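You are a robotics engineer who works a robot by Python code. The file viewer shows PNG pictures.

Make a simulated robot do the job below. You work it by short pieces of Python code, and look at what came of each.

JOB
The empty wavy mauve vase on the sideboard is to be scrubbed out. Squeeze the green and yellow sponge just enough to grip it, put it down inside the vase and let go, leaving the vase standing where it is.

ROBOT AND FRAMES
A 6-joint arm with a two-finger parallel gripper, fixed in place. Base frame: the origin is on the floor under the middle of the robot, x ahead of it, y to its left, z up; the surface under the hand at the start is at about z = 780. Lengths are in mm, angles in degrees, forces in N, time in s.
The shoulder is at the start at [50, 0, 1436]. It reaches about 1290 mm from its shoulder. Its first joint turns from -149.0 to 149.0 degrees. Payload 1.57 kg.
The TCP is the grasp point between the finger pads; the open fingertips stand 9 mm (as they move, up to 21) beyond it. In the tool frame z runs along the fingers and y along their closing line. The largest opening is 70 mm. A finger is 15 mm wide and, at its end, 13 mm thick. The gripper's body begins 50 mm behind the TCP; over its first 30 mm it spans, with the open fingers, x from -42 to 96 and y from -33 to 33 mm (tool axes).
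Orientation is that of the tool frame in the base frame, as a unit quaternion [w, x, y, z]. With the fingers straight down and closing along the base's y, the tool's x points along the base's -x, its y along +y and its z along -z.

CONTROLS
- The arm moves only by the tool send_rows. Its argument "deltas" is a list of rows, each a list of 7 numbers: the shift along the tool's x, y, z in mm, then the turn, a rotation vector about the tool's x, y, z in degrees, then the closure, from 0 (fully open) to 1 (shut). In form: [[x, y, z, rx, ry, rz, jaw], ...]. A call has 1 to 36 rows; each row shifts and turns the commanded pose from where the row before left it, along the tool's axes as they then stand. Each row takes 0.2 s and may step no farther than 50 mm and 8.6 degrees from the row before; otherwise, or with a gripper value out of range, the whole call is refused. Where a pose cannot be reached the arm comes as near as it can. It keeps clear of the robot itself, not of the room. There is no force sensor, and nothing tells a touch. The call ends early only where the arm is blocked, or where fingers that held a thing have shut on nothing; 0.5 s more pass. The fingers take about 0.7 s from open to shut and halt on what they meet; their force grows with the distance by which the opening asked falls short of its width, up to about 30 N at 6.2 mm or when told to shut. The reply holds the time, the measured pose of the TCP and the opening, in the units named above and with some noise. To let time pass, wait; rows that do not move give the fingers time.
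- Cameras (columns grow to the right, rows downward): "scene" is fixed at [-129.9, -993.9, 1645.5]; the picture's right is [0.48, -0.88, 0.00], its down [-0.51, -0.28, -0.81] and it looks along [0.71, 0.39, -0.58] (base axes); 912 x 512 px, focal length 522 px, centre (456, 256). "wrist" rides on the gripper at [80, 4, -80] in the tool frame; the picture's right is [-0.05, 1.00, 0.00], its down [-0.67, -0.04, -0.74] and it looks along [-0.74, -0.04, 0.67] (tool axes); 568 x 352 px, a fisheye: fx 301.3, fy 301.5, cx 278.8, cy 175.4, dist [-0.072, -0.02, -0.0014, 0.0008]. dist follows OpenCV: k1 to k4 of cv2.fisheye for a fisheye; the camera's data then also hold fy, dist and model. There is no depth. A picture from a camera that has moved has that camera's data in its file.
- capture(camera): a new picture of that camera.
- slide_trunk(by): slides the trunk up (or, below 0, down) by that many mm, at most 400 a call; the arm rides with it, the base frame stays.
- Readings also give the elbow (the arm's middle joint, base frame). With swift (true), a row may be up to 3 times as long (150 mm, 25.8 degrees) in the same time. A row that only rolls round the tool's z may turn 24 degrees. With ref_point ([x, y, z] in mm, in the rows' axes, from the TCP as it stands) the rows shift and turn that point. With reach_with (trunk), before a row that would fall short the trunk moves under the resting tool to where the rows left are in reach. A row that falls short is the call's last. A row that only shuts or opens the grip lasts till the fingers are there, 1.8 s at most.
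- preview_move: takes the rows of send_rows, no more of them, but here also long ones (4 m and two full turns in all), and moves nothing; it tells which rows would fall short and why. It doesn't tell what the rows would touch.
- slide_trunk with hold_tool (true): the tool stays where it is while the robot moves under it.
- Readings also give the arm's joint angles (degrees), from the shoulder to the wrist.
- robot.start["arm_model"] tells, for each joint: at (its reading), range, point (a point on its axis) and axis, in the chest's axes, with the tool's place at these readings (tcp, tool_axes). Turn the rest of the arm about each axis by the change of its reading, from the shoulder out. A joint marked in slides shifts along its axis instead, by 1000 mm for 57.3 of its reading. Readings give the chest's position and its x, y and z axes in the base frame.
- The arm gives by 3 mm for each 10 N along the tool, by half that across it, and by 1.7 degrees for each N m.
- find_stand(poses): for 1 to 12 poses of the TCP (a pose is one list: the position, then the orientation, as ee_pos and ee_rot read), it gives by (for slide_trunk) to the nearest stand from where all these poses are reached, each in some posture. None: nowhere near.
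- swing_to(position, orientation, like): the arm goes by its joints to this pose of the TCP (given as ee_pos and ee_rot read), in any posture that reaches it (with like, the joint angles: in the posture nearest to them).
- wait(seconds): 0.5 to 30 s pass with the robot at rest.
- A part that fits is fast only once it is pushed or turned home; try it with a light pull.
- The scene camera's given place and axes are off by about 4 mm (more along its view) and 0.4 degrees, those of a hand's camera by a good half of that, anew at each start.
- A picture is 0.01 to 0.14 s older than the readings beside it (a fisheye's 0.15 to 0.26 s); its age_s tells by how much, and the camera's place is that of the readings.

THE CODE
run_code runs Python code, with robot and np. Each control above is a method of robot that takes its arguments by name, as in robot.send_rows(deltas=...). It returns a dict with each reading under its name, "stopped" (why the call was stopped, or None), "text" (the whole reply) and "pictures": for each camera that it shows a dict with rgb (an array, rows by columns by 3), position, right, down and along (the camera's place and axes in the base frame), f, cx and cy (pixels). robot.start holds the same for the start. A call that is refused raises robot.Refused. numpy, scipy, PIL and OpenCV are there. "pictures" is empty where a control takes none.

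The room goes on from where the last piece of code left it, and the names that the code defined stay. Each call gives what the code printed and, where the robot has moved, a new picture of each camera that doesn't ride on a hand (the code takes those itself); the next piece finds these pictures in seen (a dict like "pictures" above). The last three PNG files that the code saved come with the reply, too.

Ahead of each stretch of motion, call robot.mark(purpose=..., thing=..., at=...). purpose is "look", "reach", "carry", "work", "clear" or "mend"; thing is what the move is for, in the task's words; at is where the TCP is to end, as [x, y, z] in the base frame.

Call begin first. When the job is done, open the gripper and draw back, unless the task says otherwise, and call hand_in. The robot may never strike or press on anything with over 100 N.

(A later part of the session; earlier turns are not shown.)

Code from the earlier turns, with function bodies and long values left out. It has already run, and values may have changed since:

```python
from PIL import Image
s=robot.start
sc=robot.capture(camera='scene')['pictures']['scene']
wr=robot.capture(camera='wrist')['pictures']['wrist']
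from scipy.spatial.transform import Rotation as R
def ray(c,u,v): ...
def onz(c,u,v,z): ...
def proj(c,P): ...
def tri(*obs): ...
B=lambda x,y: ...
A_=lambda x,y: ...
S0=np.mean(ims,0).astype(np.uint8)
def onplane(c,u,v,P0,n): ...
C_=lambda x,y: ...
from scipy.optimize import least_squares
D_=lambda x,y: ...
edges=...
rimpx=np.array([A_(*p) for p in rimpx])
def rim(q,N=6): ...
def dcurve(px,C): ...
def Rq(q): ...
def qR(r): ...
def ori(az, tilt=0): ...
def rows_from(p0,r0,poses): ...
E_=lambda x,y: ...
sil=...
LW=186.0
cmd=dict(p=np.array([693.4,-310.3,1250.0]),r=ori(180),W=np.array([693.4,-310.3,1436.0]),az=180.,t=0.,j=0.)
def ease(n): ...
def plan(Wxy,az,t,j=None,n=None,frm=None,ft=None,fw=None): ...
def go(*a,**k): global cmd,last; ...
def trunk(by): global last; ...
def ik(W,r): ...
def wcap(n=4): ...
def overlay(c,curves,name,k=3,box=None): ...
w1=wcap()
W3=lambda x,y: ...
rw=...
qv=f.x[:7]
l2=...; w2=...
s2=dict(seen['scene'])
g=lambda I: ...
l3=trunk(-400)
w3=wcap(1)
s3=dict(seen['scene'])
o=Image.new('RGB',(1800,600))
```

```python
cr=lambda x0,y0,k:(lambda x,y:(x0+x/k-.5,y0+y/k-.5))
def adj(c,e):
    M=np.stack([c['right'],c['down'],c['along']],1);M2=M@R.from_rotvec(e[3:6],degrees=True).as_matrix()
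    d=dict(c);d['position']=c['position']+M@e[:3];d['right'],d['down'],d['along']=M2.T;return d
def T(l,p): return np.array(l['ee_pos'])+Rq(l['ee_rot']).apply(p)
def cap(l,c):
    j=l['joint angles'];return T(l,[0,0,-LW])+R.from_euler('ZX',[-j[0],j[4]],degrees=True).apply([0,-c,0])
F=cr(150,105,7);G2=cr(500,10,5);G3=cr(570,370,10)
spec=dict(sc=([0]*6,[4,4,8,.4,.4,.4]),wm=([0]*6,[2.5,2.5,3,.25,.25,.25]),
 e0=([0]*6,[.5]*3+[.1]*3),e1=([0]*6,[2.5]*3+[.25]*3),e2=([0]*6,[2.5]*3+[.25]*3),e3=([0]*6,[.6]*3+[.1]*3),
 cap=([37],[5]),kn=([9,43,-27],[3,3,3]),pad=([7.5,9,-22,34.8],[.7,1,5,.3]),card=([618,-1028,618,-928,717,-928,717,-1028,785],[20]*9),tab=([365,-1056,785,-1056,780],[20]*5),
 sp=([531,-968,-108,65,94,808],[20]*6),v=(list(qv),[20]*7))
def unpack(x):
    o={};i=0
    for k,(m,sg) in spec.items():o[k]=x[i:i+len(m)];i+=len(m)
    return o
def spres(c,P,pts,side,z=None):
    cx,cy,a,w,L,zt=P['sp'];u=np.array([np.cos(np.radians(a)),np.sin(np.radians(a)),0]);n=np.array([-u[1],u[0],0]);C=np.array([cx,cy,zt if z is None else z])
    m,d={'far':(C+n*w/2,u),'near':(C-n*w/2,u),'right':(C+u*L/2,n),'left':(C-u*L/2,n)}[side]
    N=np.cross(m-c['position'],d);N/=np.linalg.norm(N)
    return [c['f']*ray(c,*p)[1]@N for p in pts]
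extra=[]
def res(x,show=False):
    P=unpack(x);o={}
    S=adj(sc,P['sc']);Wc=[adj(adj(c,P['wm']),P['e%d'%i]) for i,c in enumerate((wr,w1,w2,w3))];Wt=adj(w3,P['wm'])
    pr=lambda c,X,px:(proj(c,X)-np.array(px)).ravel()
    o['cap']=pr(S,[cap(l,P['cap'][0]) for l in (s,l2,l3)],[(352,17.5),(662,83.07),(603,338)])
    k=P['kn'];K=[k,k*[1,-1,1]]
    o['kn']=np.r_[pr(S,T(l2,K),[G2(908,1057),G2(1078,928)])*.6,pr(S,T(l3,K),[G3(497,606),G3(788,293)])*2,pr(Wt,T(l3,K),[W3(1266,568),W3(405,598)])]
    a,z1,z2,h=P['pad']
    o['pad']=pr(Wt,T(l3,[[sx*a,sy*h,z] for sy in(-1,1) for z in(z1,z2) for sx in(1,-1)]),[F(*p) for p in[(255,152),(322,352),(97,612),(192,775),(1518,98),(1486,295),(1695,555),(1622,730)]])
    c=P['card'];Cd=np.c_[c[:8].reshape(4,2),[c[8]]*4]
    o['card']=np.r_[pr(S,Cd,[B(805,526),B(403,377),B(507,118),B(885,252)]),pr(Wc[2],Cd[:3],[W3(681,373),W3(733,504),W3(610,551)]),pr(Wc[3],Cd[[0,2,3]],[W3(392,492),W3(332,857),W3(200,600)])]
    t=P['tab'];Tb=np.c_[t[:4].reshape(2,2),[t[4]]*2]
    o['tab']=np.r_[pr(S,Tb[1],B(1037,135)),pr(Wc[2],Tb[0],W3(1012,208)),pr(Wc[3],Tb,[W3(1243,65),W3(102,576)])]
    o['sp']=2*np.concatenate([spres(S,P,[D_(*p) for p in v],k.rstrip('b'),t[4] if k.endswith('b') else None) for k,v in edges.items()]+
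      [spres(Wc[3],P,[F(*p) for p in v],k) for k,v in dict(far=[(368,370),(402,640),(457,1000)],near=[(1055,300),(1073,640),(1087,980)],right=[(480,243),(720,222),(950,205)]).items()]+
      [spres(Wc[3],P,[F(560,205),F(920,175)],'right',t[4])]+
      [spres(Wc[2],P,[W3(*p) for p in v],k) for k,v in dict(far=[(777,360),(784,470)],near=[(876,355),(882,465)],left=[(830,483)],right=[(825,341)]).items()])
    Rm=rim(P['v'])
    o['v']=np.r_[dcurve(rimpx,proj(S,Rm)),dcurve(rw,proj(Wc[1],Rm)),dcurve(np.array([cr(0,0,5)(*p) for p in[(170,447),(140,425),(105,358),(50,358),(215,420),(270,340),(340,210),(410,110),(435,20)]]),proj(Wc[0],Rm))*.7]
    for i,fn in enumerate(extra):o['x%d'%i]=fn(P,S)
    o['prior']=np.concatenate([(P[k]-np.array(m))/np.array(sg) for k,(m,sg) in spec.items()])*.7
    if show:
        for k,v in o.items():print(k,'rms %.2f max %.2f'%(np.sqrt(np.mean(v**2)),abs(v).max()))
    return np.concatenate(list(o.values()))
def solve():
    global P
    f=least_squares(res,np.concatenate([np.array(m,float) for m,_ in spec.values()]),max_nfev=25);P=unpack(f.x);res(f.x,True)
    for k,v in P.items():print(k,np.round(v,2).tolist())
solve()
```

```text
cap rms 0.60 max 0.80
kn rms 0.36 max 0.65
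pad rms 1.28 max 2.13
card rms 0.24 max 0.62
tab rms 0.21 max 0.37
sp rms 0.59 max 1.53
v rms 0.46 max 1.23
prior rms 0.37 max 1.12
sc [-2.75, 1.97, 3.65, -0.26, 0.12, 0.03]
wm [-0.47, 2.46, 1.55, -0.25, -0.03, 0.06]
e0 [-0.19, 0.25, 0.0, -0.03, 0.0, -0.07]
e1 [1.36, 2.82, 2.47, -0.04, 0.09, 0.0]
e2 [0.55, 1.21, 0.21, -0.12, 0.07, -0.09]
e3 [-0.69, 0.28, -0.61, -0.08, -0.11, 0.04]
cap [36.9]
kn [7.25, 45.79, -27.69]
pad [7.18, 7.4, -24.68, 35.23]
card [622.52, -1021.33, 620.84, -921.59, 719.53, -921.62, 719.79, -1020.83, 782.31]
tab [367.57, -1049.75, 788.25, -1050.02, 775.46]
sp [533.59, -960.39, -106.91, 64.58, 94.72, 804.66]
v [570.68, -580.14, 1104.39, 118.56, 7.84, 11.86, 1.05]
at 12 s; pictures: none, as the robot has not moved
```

```python
S=adj(sc,P['sc']);V=P['v'].copy()
pf=[]
for p in sil[:6]+sil[-6:]:
    o,d=ray(S,*E_(*p));t=((V[:2]-o[:2])@d[:2])/(d[:2]@d[:2]);X=o+t*d;pf.append((X[2],np.linalg.norm(X[:2]-V[:2])))
print(np.array(pf).T)
for nm,I,cols,ys in (('s2',s2['rgb'],(440,470),(15,126)),('s3',s3['rgb'],(440,470),(290,362))):
    v=I[ys[0]:ys[1],cols[0]:cols[1]].mean((1,2));d=np.diff(v);print(nm,[(ys[0]+i+.5,round(x)) for i,x in enumerate(d) if abs(x)>5])
for l in (l2,l3):
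    psi=np.radians(l['joint angles'][0]);a=np.array([np.cos(psi),-np.sin(psi),0]);sd=np.array([-np.sin(psi),-np.cos(psi),0]);Wp=T(l,[0,0,-LW])-a*240
    for hw in (24,28,32):
        print(hw,proj(S,[Wp+sd*y+[0,0,z] for y,z in[(-hw,29),(hw,29),(hw,-29),(0,78)]])[:,1])
```

```text
[[1035.6 1006.4  976.2  938.1  898.6  869.7  868.7  901.7  945.   979.1
  1008.9 1036.3]
 [  89.6   83.2   77.2   75.    74.6   73.2   70.5   72.7   73.7   76.
    82.8   90.2]]
s2 [(19.5, 6), (20.5, -106), (21.5, -41), (22.5, 7), (32.5, -11), (33.5, 41), (34.5, 113), (36.5, -6), (55.5, 7), (56.5, -99), (57.5, -22), (58.5, 6), (68.5, -27), (69.5, -8), (117.5, -14), (118.5, 36), (119.5, 108), (120.5, 15), (121.5, -6)]
s3 [(295.5, -18), (303.5, 22), (304.5, -11), (305.5, 11), (306.5, -34), (307.5, -10), (331.5, -10), (332.5, -9), (354.5, 22), (355.5, 9)]
24 [ 56.9  68.8 118.2  17.5]
28 [ 56.   69.9 119.4  17.5]
32 [ 55.1  70.9 120.7  17.5]
24 [307.1 327.3 352.9 293.8]
28 [305.5 329.1 354.7 293.8]
32 [303.9 330.9 356.5 293.8]
at 12 s; pictures: none, as the robot has not moved
```

```python
trunk(-57)
az=253.0;u=np.array([np.cos(np.radians(az)),np.sin(np.radians(az))]);TG=36
G=P['sp'][:2]-27*u;Wg=G-u*LW*np.sin(np.radians(TG));print(G,Wg)
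l4=go(Wg,az,TG,n=8);w4=wcap(1)
def sprect(sp,z=None):
    cx,cy,a,w,L,zt=sp;u=np.array([np.cos(np.radians(a)),np.sin(np.radians(a)),0]);n=np.array([-u[1],u[0],0]);C=np.array([cx,cy,zt if z is None else z]);ts=np.linspace(-.5,.5,15)
    return np.array([C+u*L*a+n*w*b for t in ts for a,b in((t,.5),(t,-.5),(.5,t),(-.5,t))])
overlay(adj(w4,P['wm']),[sprect(P['sp'])],'w.png',k=5,box=(130,0,430,260))
```

```text
time_s: 13.6
ee_pos: [498.3, -1000.0, 825.2]
ee_rot: [-0.244, -0.56, 0.772, -0.176]
width: 69.6
joint angles: [61.8, 0.0, 15.6, 15.4, -26.8, -66.7, -128.1]
elbow: [481.9, -809.5, 980.5]
trunk travel left (down, up): [-474.0, 496.0]
chest position: [0.7, 0.5, 979.3]
chest axes: [[1.0, 0.0, 0.0001], [0.0, 1.0, 0.0], [-0.0001, 0.0, 1.0]] 
cmd [  498.  -1001.5   826.6]
[ 541.5 -934.6] [ 573.4 -830. ]
8 rows; time_s: 15.6
ee_pos: [541.1, -933.8, 827.9]
ee_rot: [-0.247, -0.565, 0.766, -0.181]
width: 69.6
joint angles: [57.7, 0.0, 14.5, 14.3, -28.7, -67.8, -124.7]
elbow: [520.3, -745.1, 979.0]
joints allow a turn about the tool's z of: [290.0, -40.0]
trunk travel left (down, up): [-474.0, 496.0]
chest position: [0.7, 0.5, 979.4]
chest axes: [[1.0, 0.0, 0.0001], [0.0, 1.0, 0.0], [-0.0001, 0.0, 1.0]] 
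cmd [ 541.5 -934.6  828.5] rot err [-0.2 -0.3  0.1]
at 16 s; pictures: scene, w.png
```

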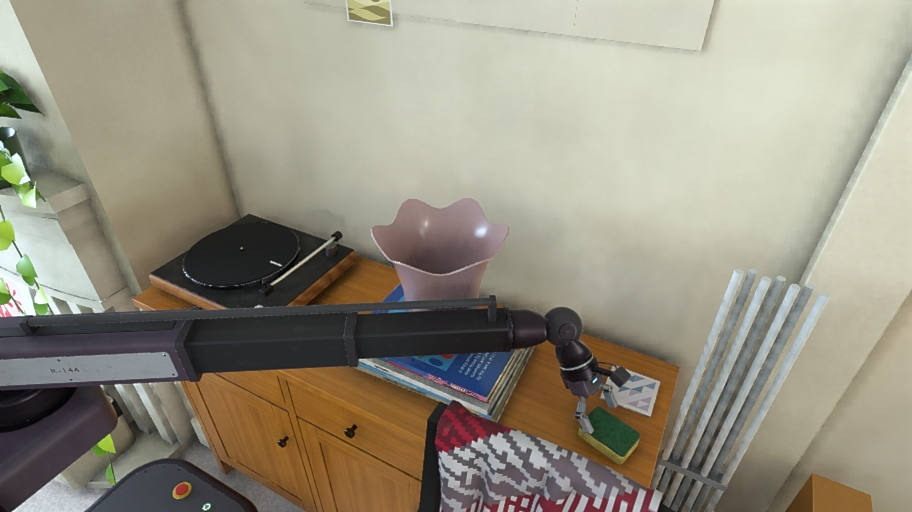

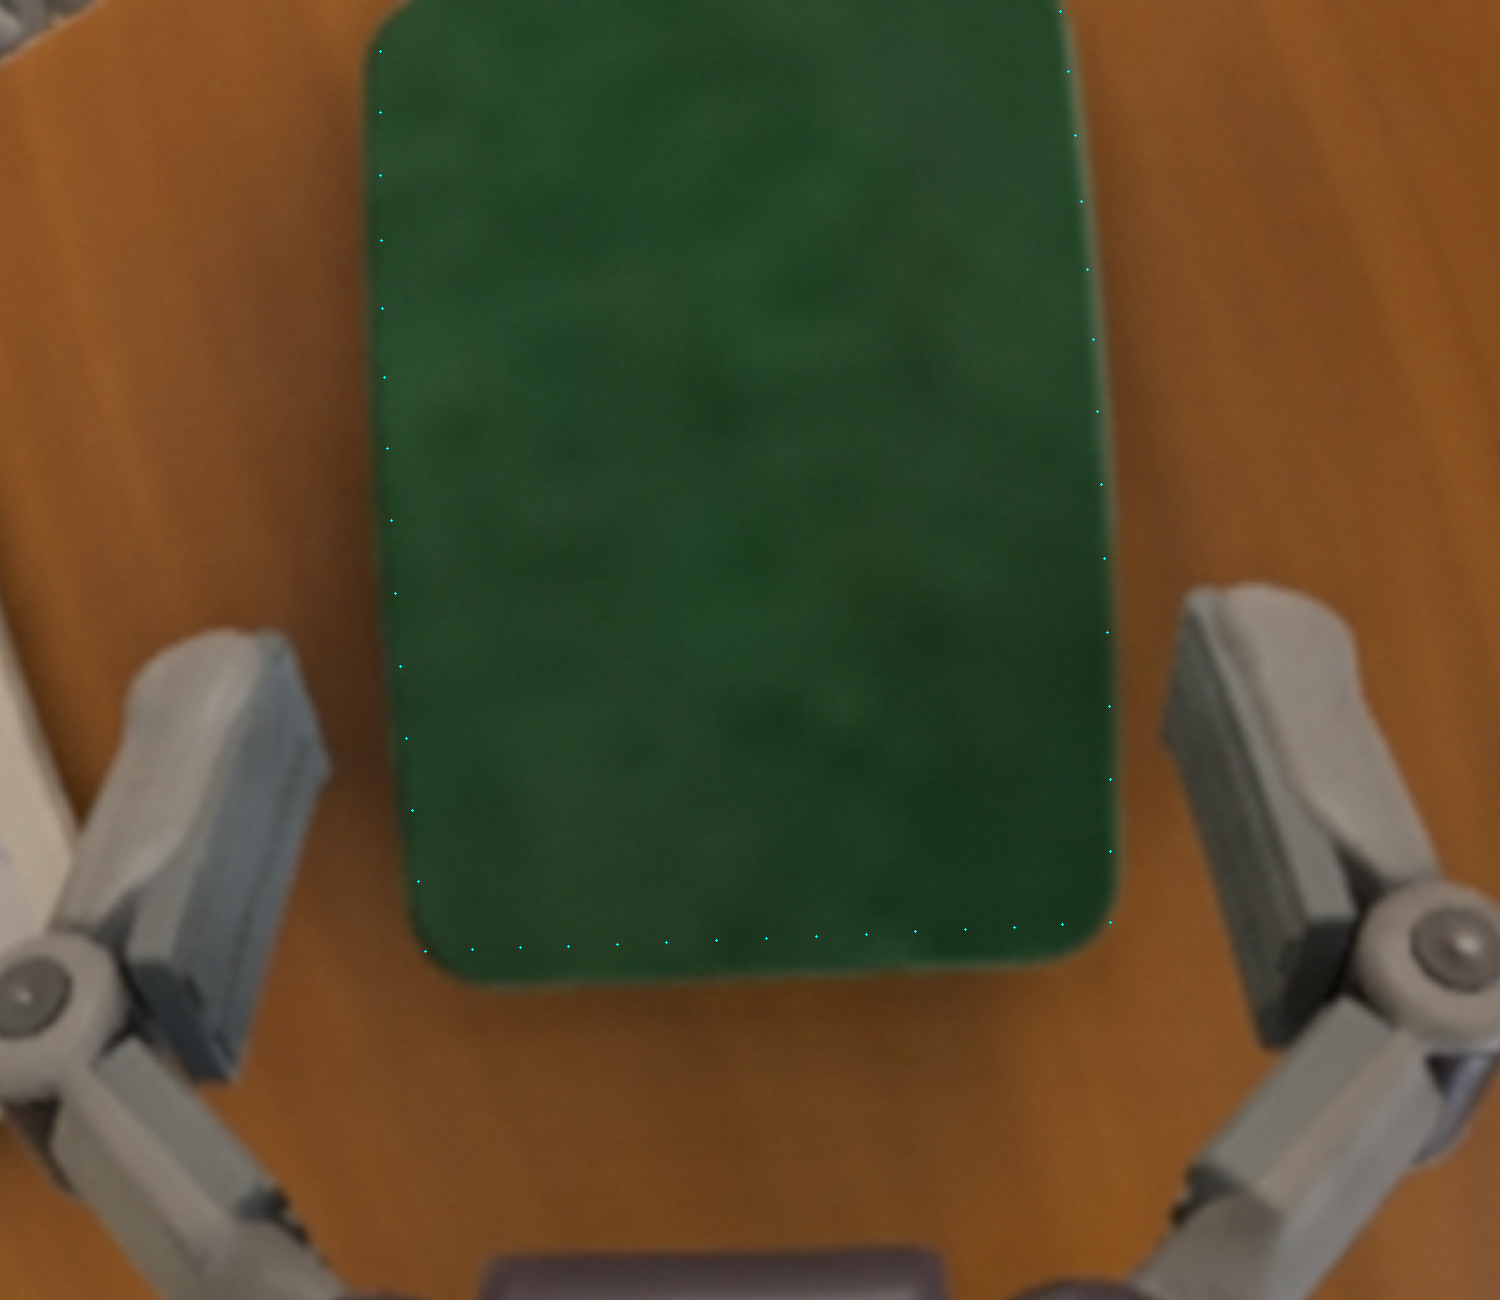

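```python
H=cr(130,0,5)
spec['e4']=([0]*6,[1]*3+[.15]*3)
e4=dict(far=[(364,120),(372,450),(403,860)],near=[(1080,100),(1112,450),(1120,850)],left=[(520,988),(770,976),(1020,964)])
extra.append(lambda P,S:2*np.concatenate([spres(adj(adj(w4,P['wm']),P['e4']),P,[H(*p) for p in v],k) for k,v in e4.items()]))
solve()
c4=adj(adj(w4,P['wm']),P['e4']);sp=P['sp'];u=np.array([np.cos(np.radians(sp[2])),np.sin(np.radians(sp[2])),0]);n=np.array([-u[1],u[0],0]);C=np.array([sp[0],sp[1],0])
for p,x in (((255,152),7.2),((322,352),-7.2),((1518,98),7.2),((1486,295),-7.2)):
    X=onz(c4,*F(*p),T(l4,[x,0,P['pad'][1]])[2]);print((X-C)@u,(X-C)@n,X[2])
```

```text
cap rms 0.58 max 0.74
kn rms 0.34 max 0.57
pad rms 1.29 max 2.14
card rms 0.24 max 0.62
tab rms 0.25 max 0.42
sp rms 0.62 max 1.67
v rms 0.46 max 1.23
x0 rms 0.47 max 0.99
prior rms 0.49 max 1.91
sc [-1.96, 2.36, 3.99, -0.23, 0.08, 0.01]
wm [-0.47, 2.33, 1.74, -0.3, -0.03, 0.07]
e0 [-0.19, 0.24, 0.0, -0.03, 0.0, -0.07]
e1 [1.17, 3.04, 2.31, -0.02, 0.1, 0.01]
e2 [0.67, 1.18, -0.13, -0.12, 0.08, -0.11]
e3 [-0.52, 0.48, -1.3, -0.09, -0.1, 0.01]
cap [36.81]
kn [7.47, 45.58, -27.85]
pad [7.18, 7.4, -24.6, 35.19]
card [622.16, -1020.99, 620.53, -921.36, 719.08, -921.37, 719.3, -1020.45, 783.33]
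tab [367.9, -1049.42, 787.41, -1049.53, 776.72]
sp [533.33, -960.1, -106.83, 64.49, 94.88, 806.11]
v [570.85, -579.97, 1104.39, 118.57, 7.84, 11.81, 1.05]
e4 [0.33, -2.54, 2.73, 0.07, 0.03, 0.06]
-13.203490682053884 34.84890027668044 826.0850714945498
-25.611386205086287 34.65516605700783 817.6887312058178
-13.908905044144175 -33.18476782553173 826.0850714945498
-25.60159828855692 -33.20380061088137 817.6887312058178
at 16 s; pictures: none, as the robot has not moved
```

```python
l5=trunk(-31);w5=wcap(1);overlay(w5,[],'w.png',k=4,box=(100,0,460,280))
s5=robot.capture(camera='scene')['pictures']['scene'];g(s5['rgb']).crop((530,360,670,470)).resize((1120,880),Image.BICUBIC).save('c.png')
```

```text
time_s: 16.6
ee_pos: [541.4, -934.4, 797.0]
ee_rot: [-0.246, -0.565, 0.766, -0.182]
width: 69.6
joint angles: [57.8, 0.0, 14.5, 14.3, -28.7, -67.8, -124.7]
elbow: [521.7, -744.9, 945.2]
trunk travel left (down, up): [-443.0, 527.0]
chest position: [0.2, 0.1, 948.0]
chest axes: [[1.0, 0.0, 0.0001], [0.0, 1.0, 0.0], [-0.0001, 0.0, 1.0]] 
cmd [ 541.5 -934.6  797.5]
at 17 s; pictures: scene, w.png, c.png
```

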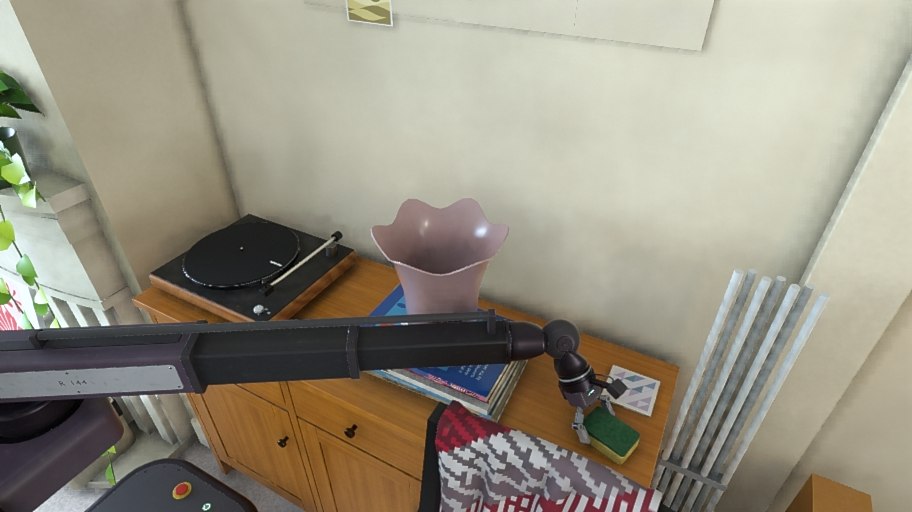

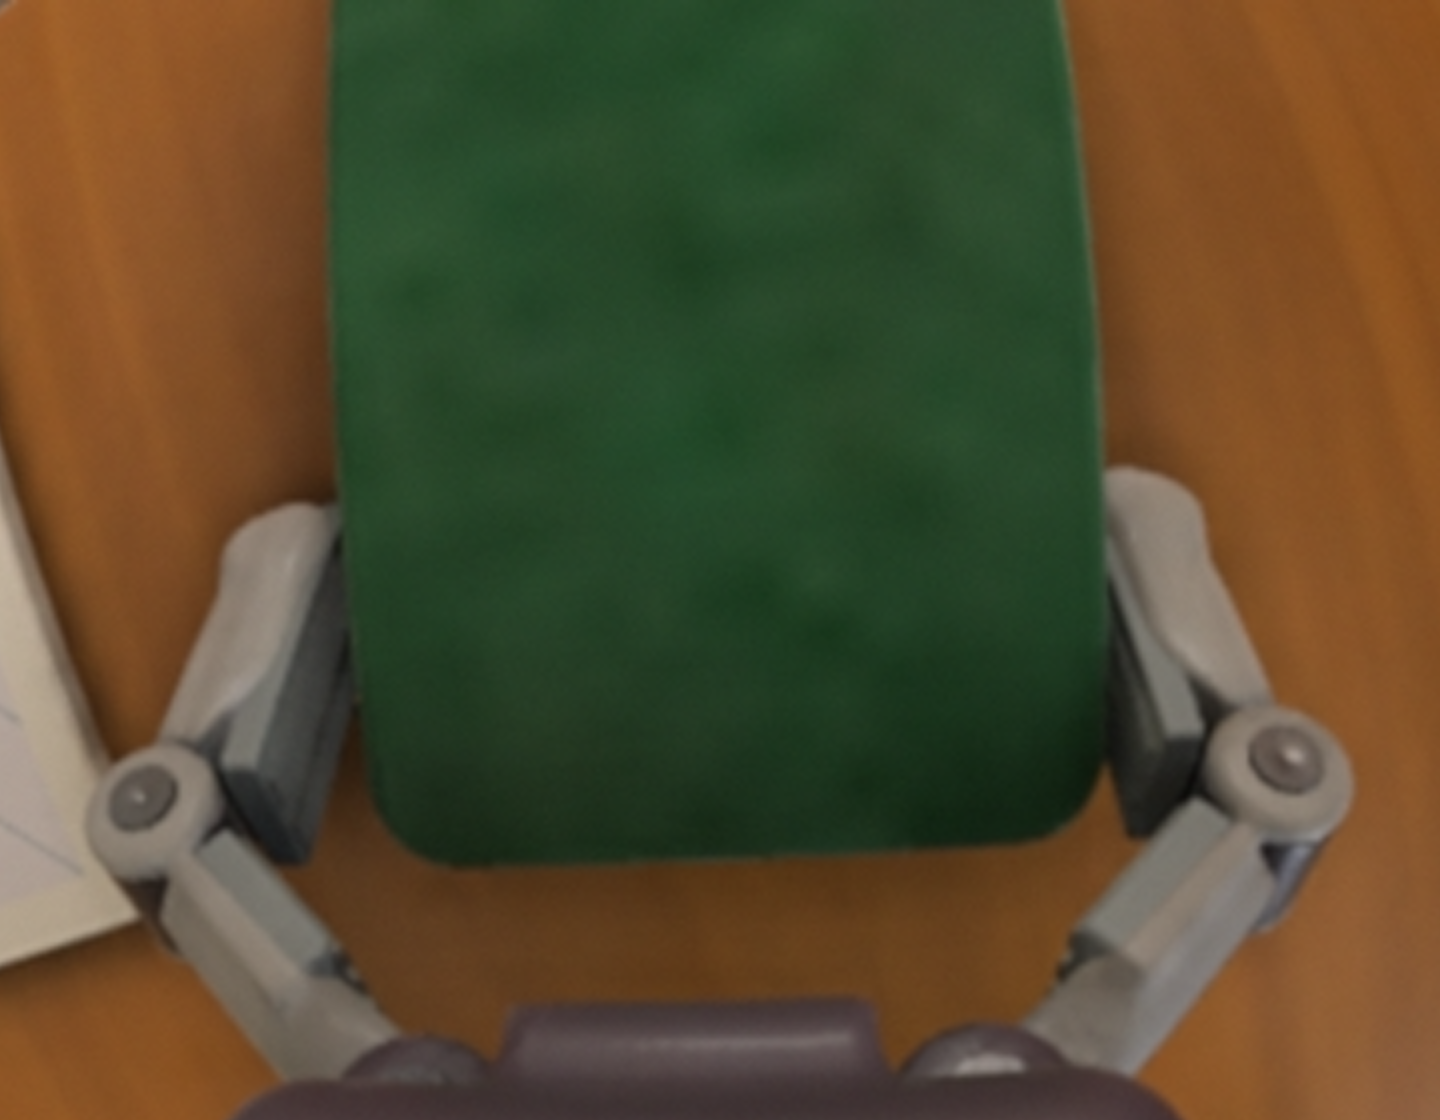

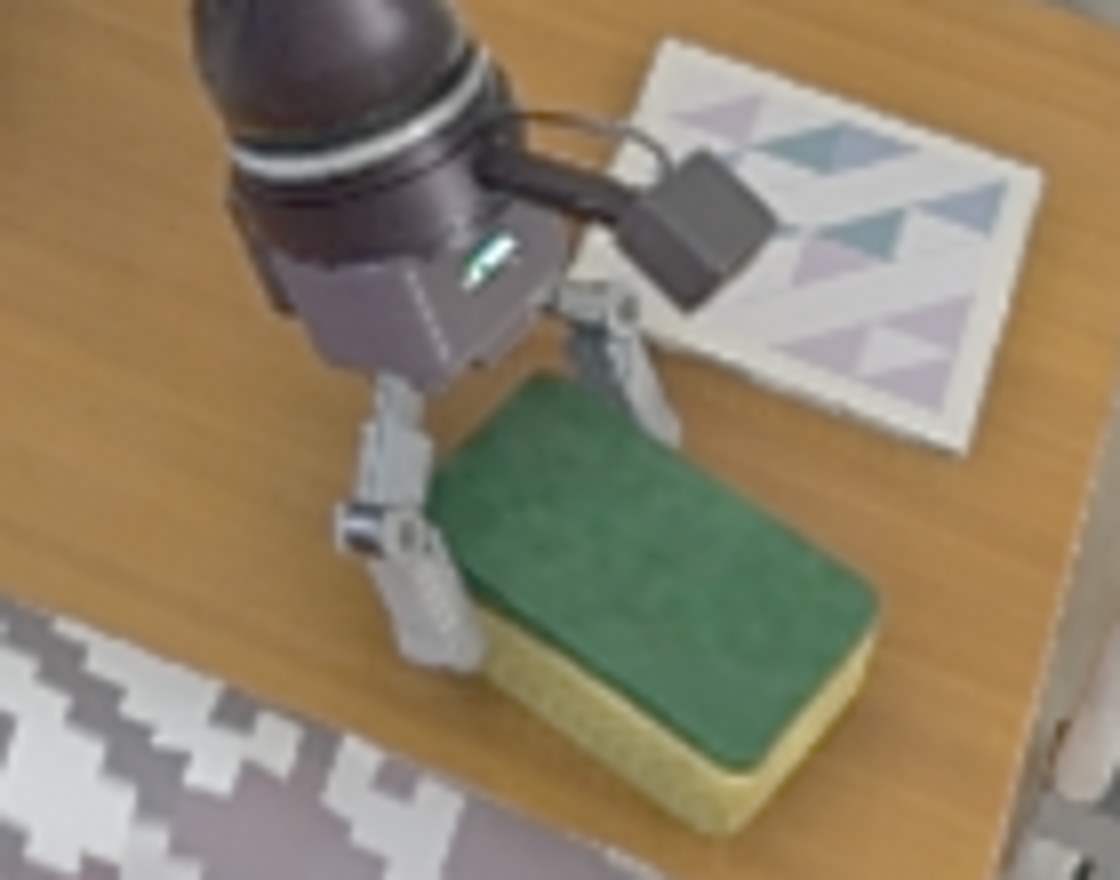

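```python
robot.mark(purpose='reach',thing='green and yellow sponge',at=cmd['p'].tolist())
cmd['j']=0.092
l6=robot.send_rows(deltas=[[0,0,0,0,0,0,cmd['j']]]);print(l6['text'])
w6=wcap(1);overlay(w6,[],'w.png',k=4,box=(100,0,460,280))
```

```text
time_s: 17.3
ee_pos: [541.0, -934.0, 797.1]
ee_rot: [-0.247, -0.567, 0.764, -0.183]
width: 62.0
joint angles: [57.8, 0.0, 14.5, 14.2, -28.5, -67.5, -125.2]
elbow: [516.3, -746.4, 945.5]
joints allow a turn about the tool's z of: [290.0, -40.0]
trunk travel left (down, up): [-443.0, 527.0]
chest position: [0.2, 0.2, 948.1]
chest axes: [[1.0, 0.0, 0.0001], [0.0, 1.0, -0.0001], [-0.0001, 0.0001, 1.0]]
at 17 s; pictures: scene, w.png
```

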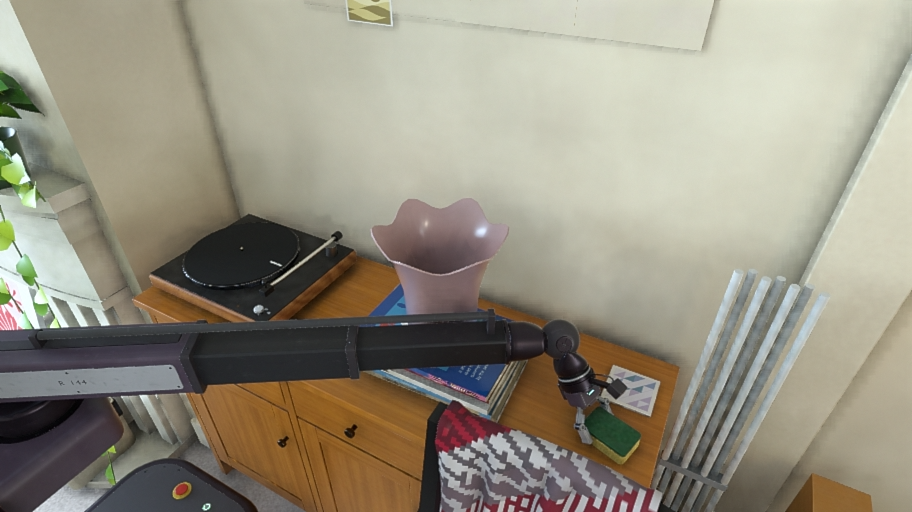

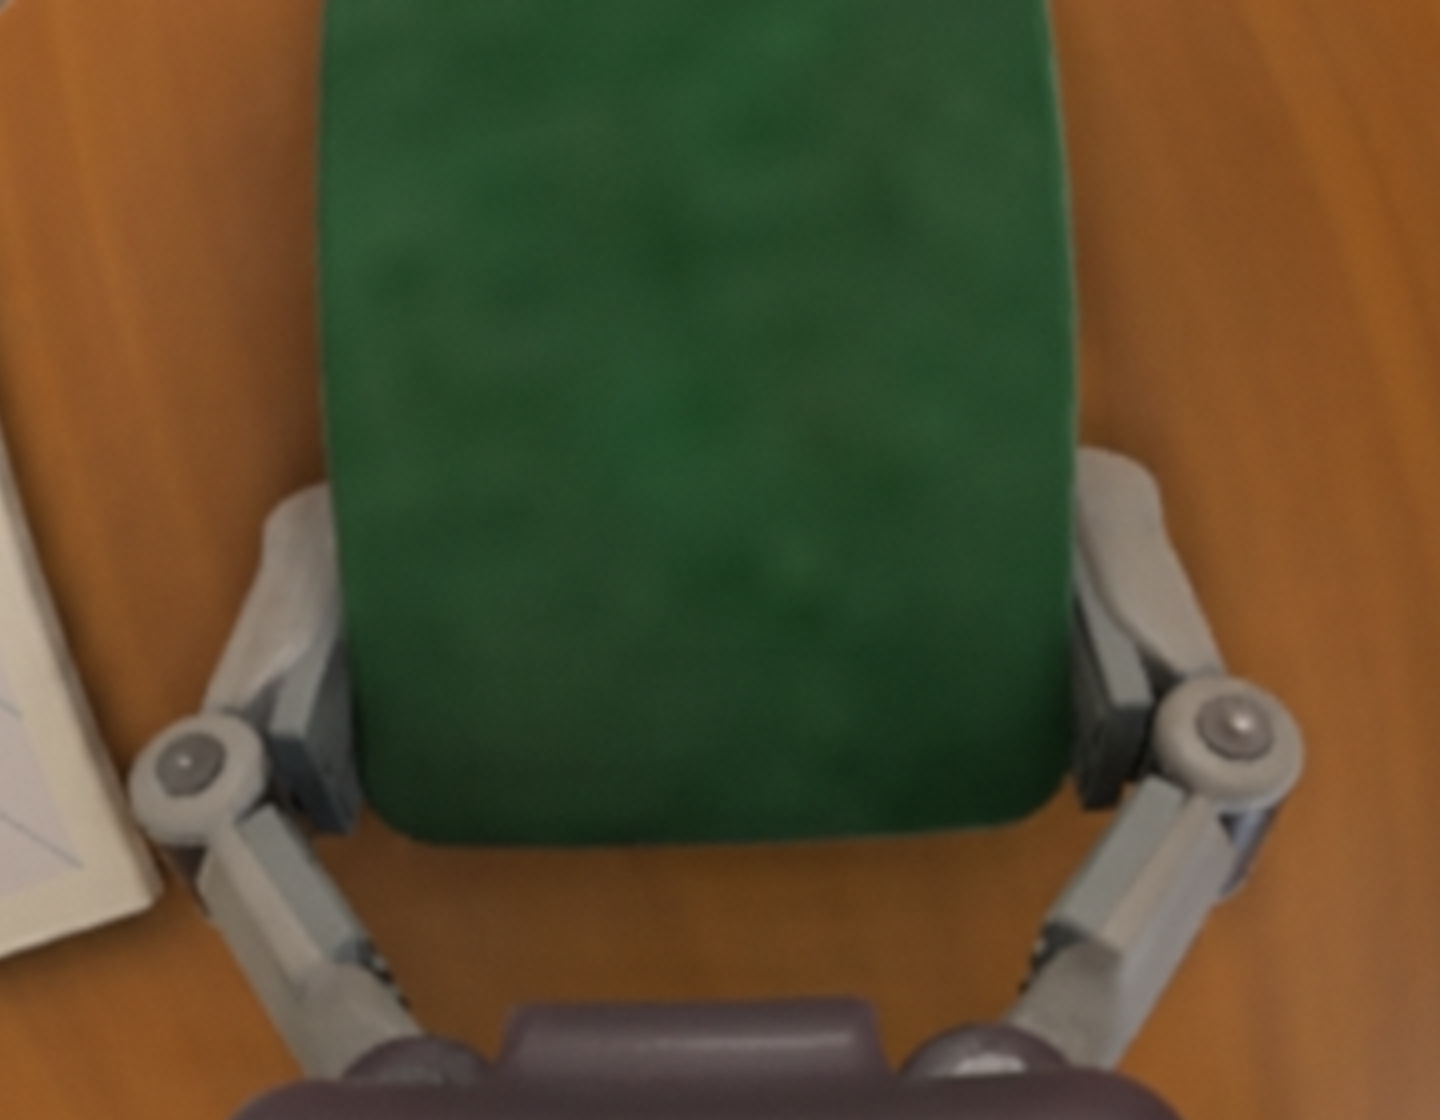

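```python
robot.mark(purpose='carry',thing='green and yellow sponge',at=[585,-560,972])
l7=trunk(30);w7=wcap(1);overlay(w7,[],'w.png',k=3)
s7=robot.capture(camera='scene')['pictures']['scene'];g(s7['rgb']).crop((530,360,670,470)).resize((1120,880),Image.BICUBIC).save('c.png')
```

```text
time_s: 18.2
ee_pos: [540.6, -934.0, 828.4]
ee_rot: [-0.245, -0.567, 0.765, -0.181]
width: 61.6
joint angles: [57.8, 0.0, 14.5, 14.2, -28.4, -67.5, -125.3]
elbow: [521.3, -745.0, 978.9]
trunk travel left (down, up): [-473.0, 497.0]
chest position: [0.8, -0.5, 980.6]
chest axes: [[1.0, 0.0, 0.0001], [0.0, 1.0, 0.0], [-0.0001, 0.0, 1.0]] 
cmd [ 541.5 -934.6  827.5]
at 18 s; pictures: scene, w.png, c.png
```

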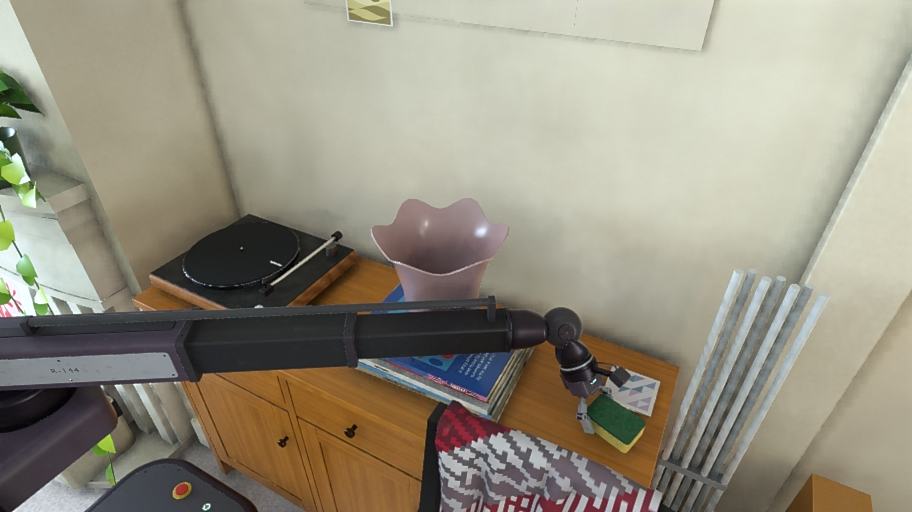

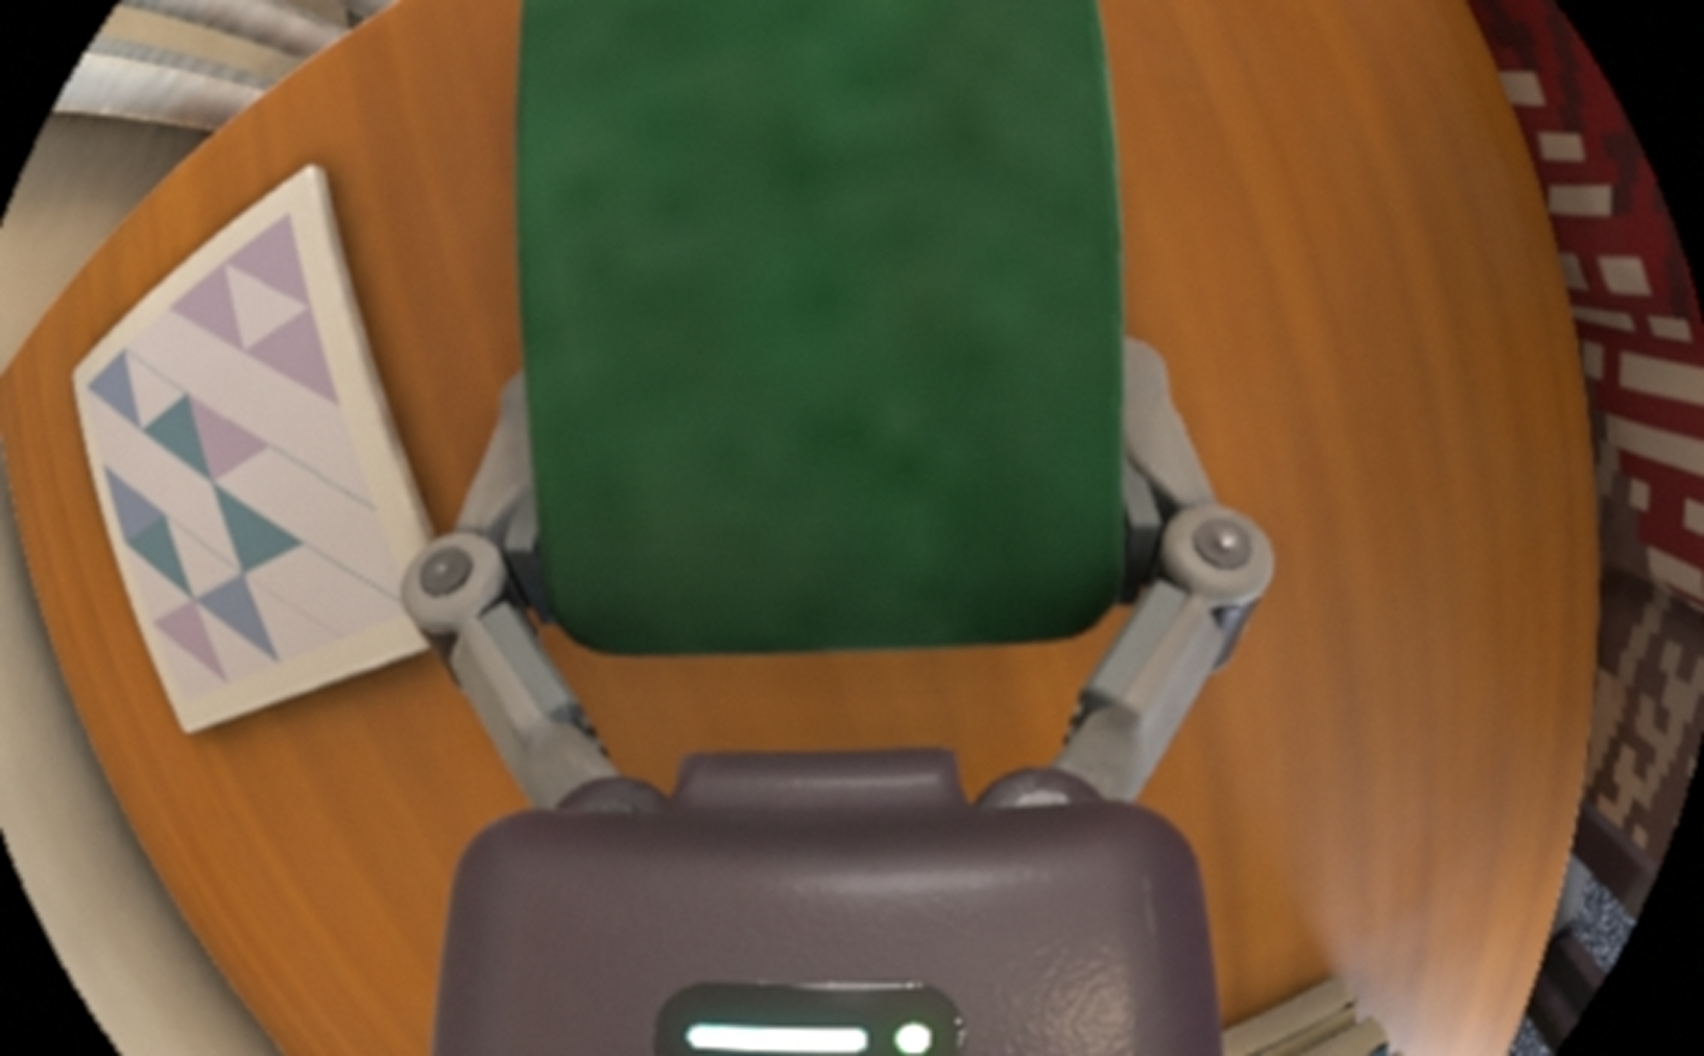

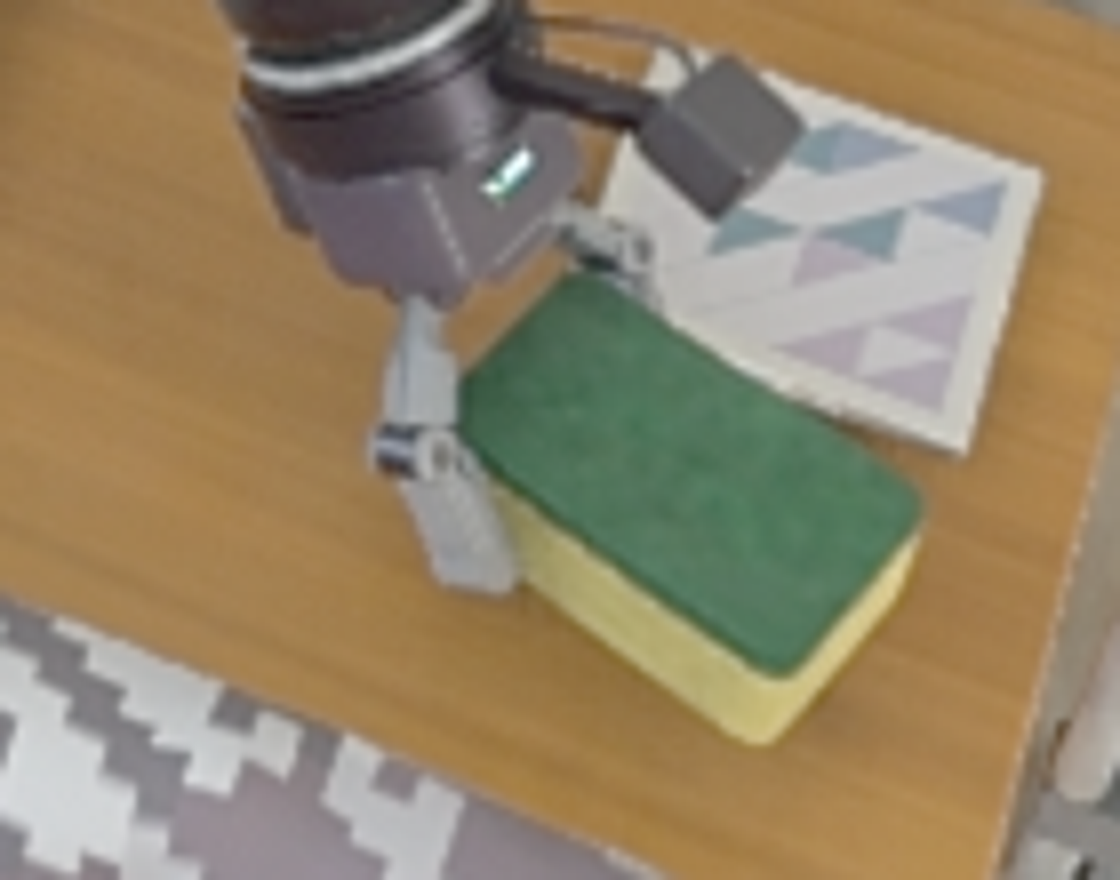

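```python
l8=go((513,-850),253,36,n=6);w8=wcap(1);overlay(w8,[],'w.png',k=3)
s8=robot.capture(camera='scene')['pictures']['scene'];g(s8['rgb']).crop((530,380,670,500)).resize((1120,960),Image.BICUBIC).save('c.png')
```

```text
6 rows; time_s: 20.2
ee_pos: [479.3, -954.3, 828.0]
ee_rot: [-0.245, -0.567, 0.765, -0.181]
width: 61.6
joint angles: [61.5, 0.0, 14.1, 13.9, -27.0, -65.8, -128.8]
elbow: [466.5, -761.8, 977.3]
joints allow a turn about the tool's z of: [300.0, -40.0]
trunk travel left (down, up): [-473.0, 497.0]
chest position: [-0.4, 0.8, 978.8]
chest axes: [[1.0, 0.0, 0.0001], [0.0, 1.0, 0.0001], [-0.0001, -0.0001, 1.0]] 
cmd [ 481.  -954.6  827.5] rot err [ 0.  -0.5 -0.1]
at 20 s; pictures: scene, w.png, c.png
```

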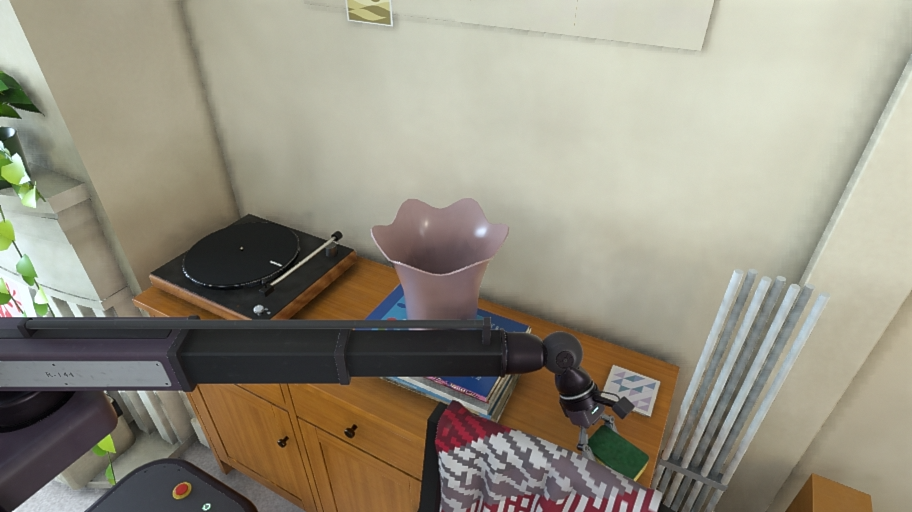

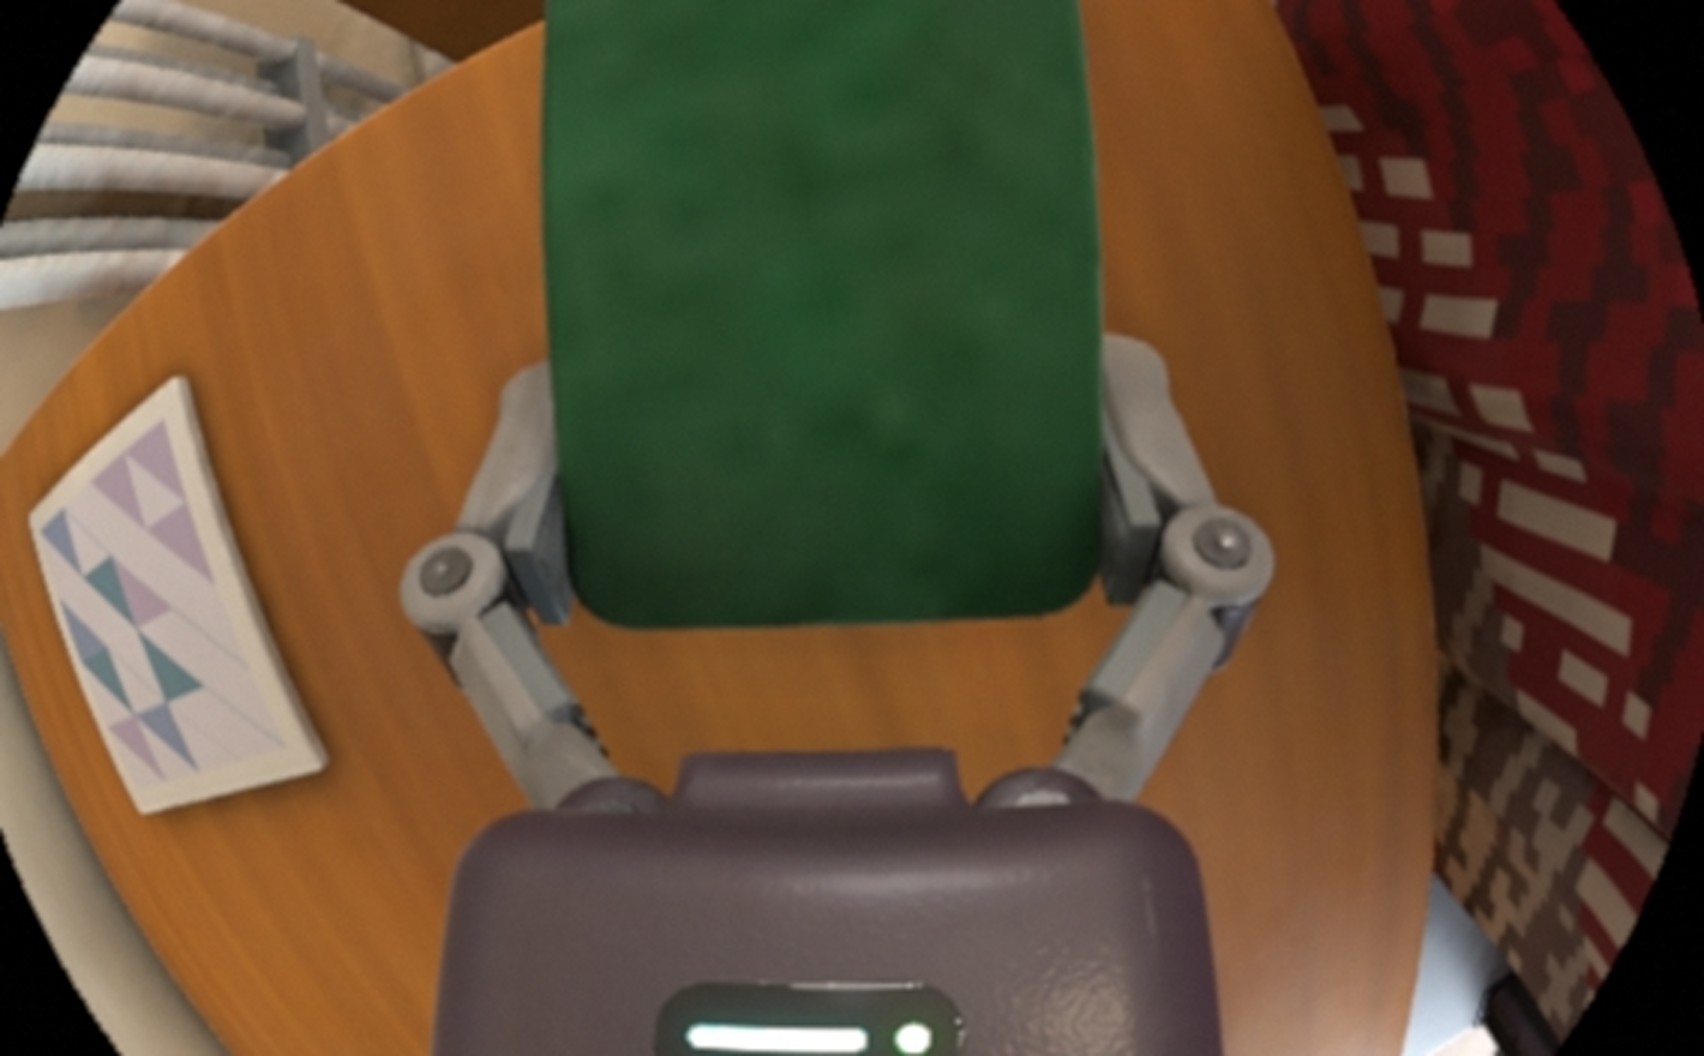

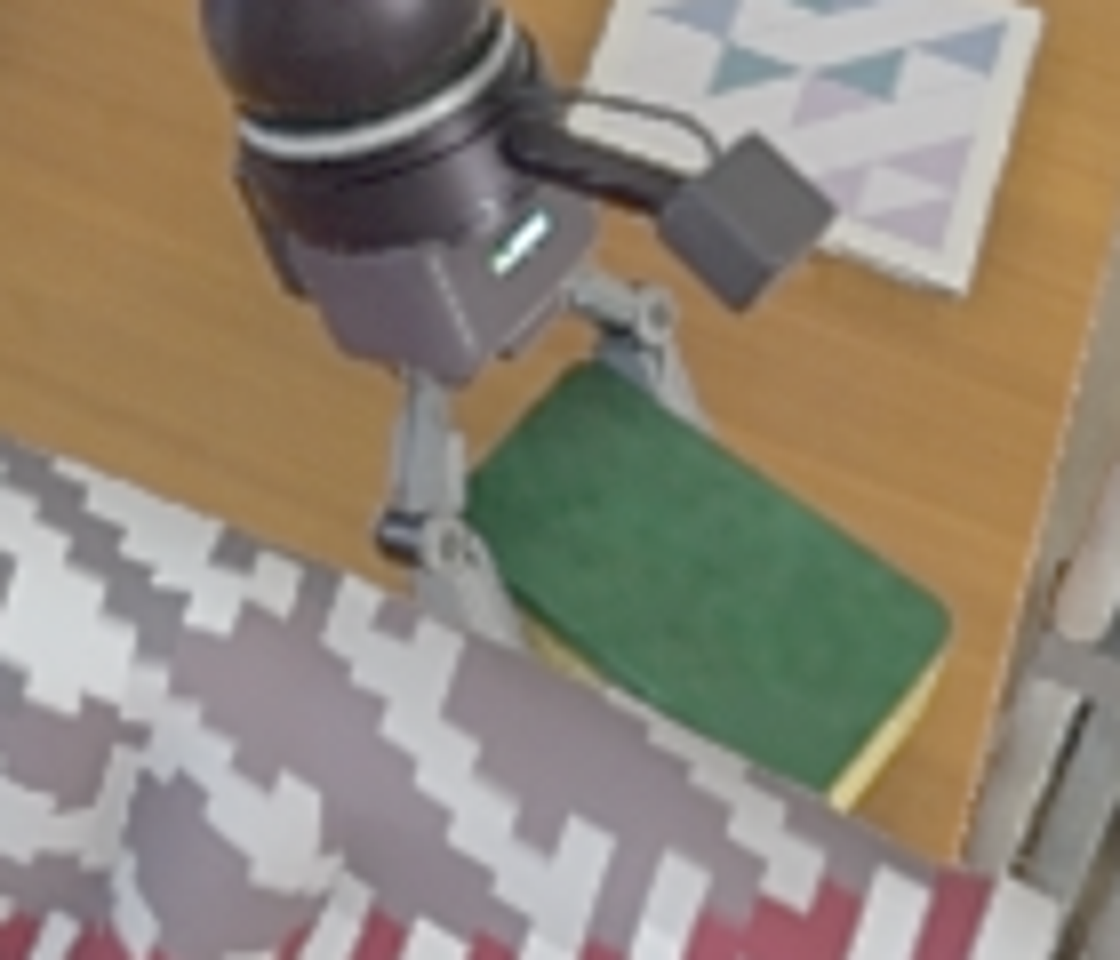

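```python
l9=trunk(400);w9=wcap(1);overlay(w9,[],'w.png',k=2)
s9=robot.capture(camera='scene')['pictures']['scene']
S=adj(sc,P['sc']);V=P['v'].copy()
def toolcam(c,l):
    r=Rq(l['ee_rot']).inv();d=dict(c);d['position']=r.apply(c['position']-l['ee_pos'])
    for k in('right','down','along'):d[k]=r.apply(c[k])
    return d
for a,b in [((1345,643),(1060,177)),((1247,745),(932,306)),((1260,588),(947,68)),((1160,683),(815,190))]:
    print(tri((toolcam(S,l2),*G2(*a)),(toolcam(S,l3),*G3(*b))))
g(s9['rgb']).crop((500,90,760,330)).resize((1300,1200),Image.BICUBIC).save('c.png')
```

```text
time_s: 25.1
ee_pos: [480.7, -954.1, 1227.9]
ee_rot: [-0.247, -0.567, 0.765, -0.183]
width: 61.6
joint angles: [61.5, 0.0, 14.1, 13.9, -27.1, -65.8, -128.8]
elbow: [465.3, -762.6, 1379.5]
trunk travel left (down, up): [-873.0, 97.0]
chest position: [-0.0, -0.1, 1378.1]
chest axes: [[1.0, 0.0, 0.0001], [0.0, 1.0, 0.0], [-0.0001, 0.0, 1.0]] 
cmd [ 481.  -954.6 1227.5]
(array([105.7,  -1.8, -88.4]), [0.7, 0.7])
(array([ 89.1,  16.5, -75.7]), [0.5, 0.5])
(array([  91.9,   -3.7, -104.9]), [1.0, 1.0])
(array([ 75.3,  15.4, -93.8]), [0.7, 0.7])
at 25 s; pictures: scene, w.png, c.png
```

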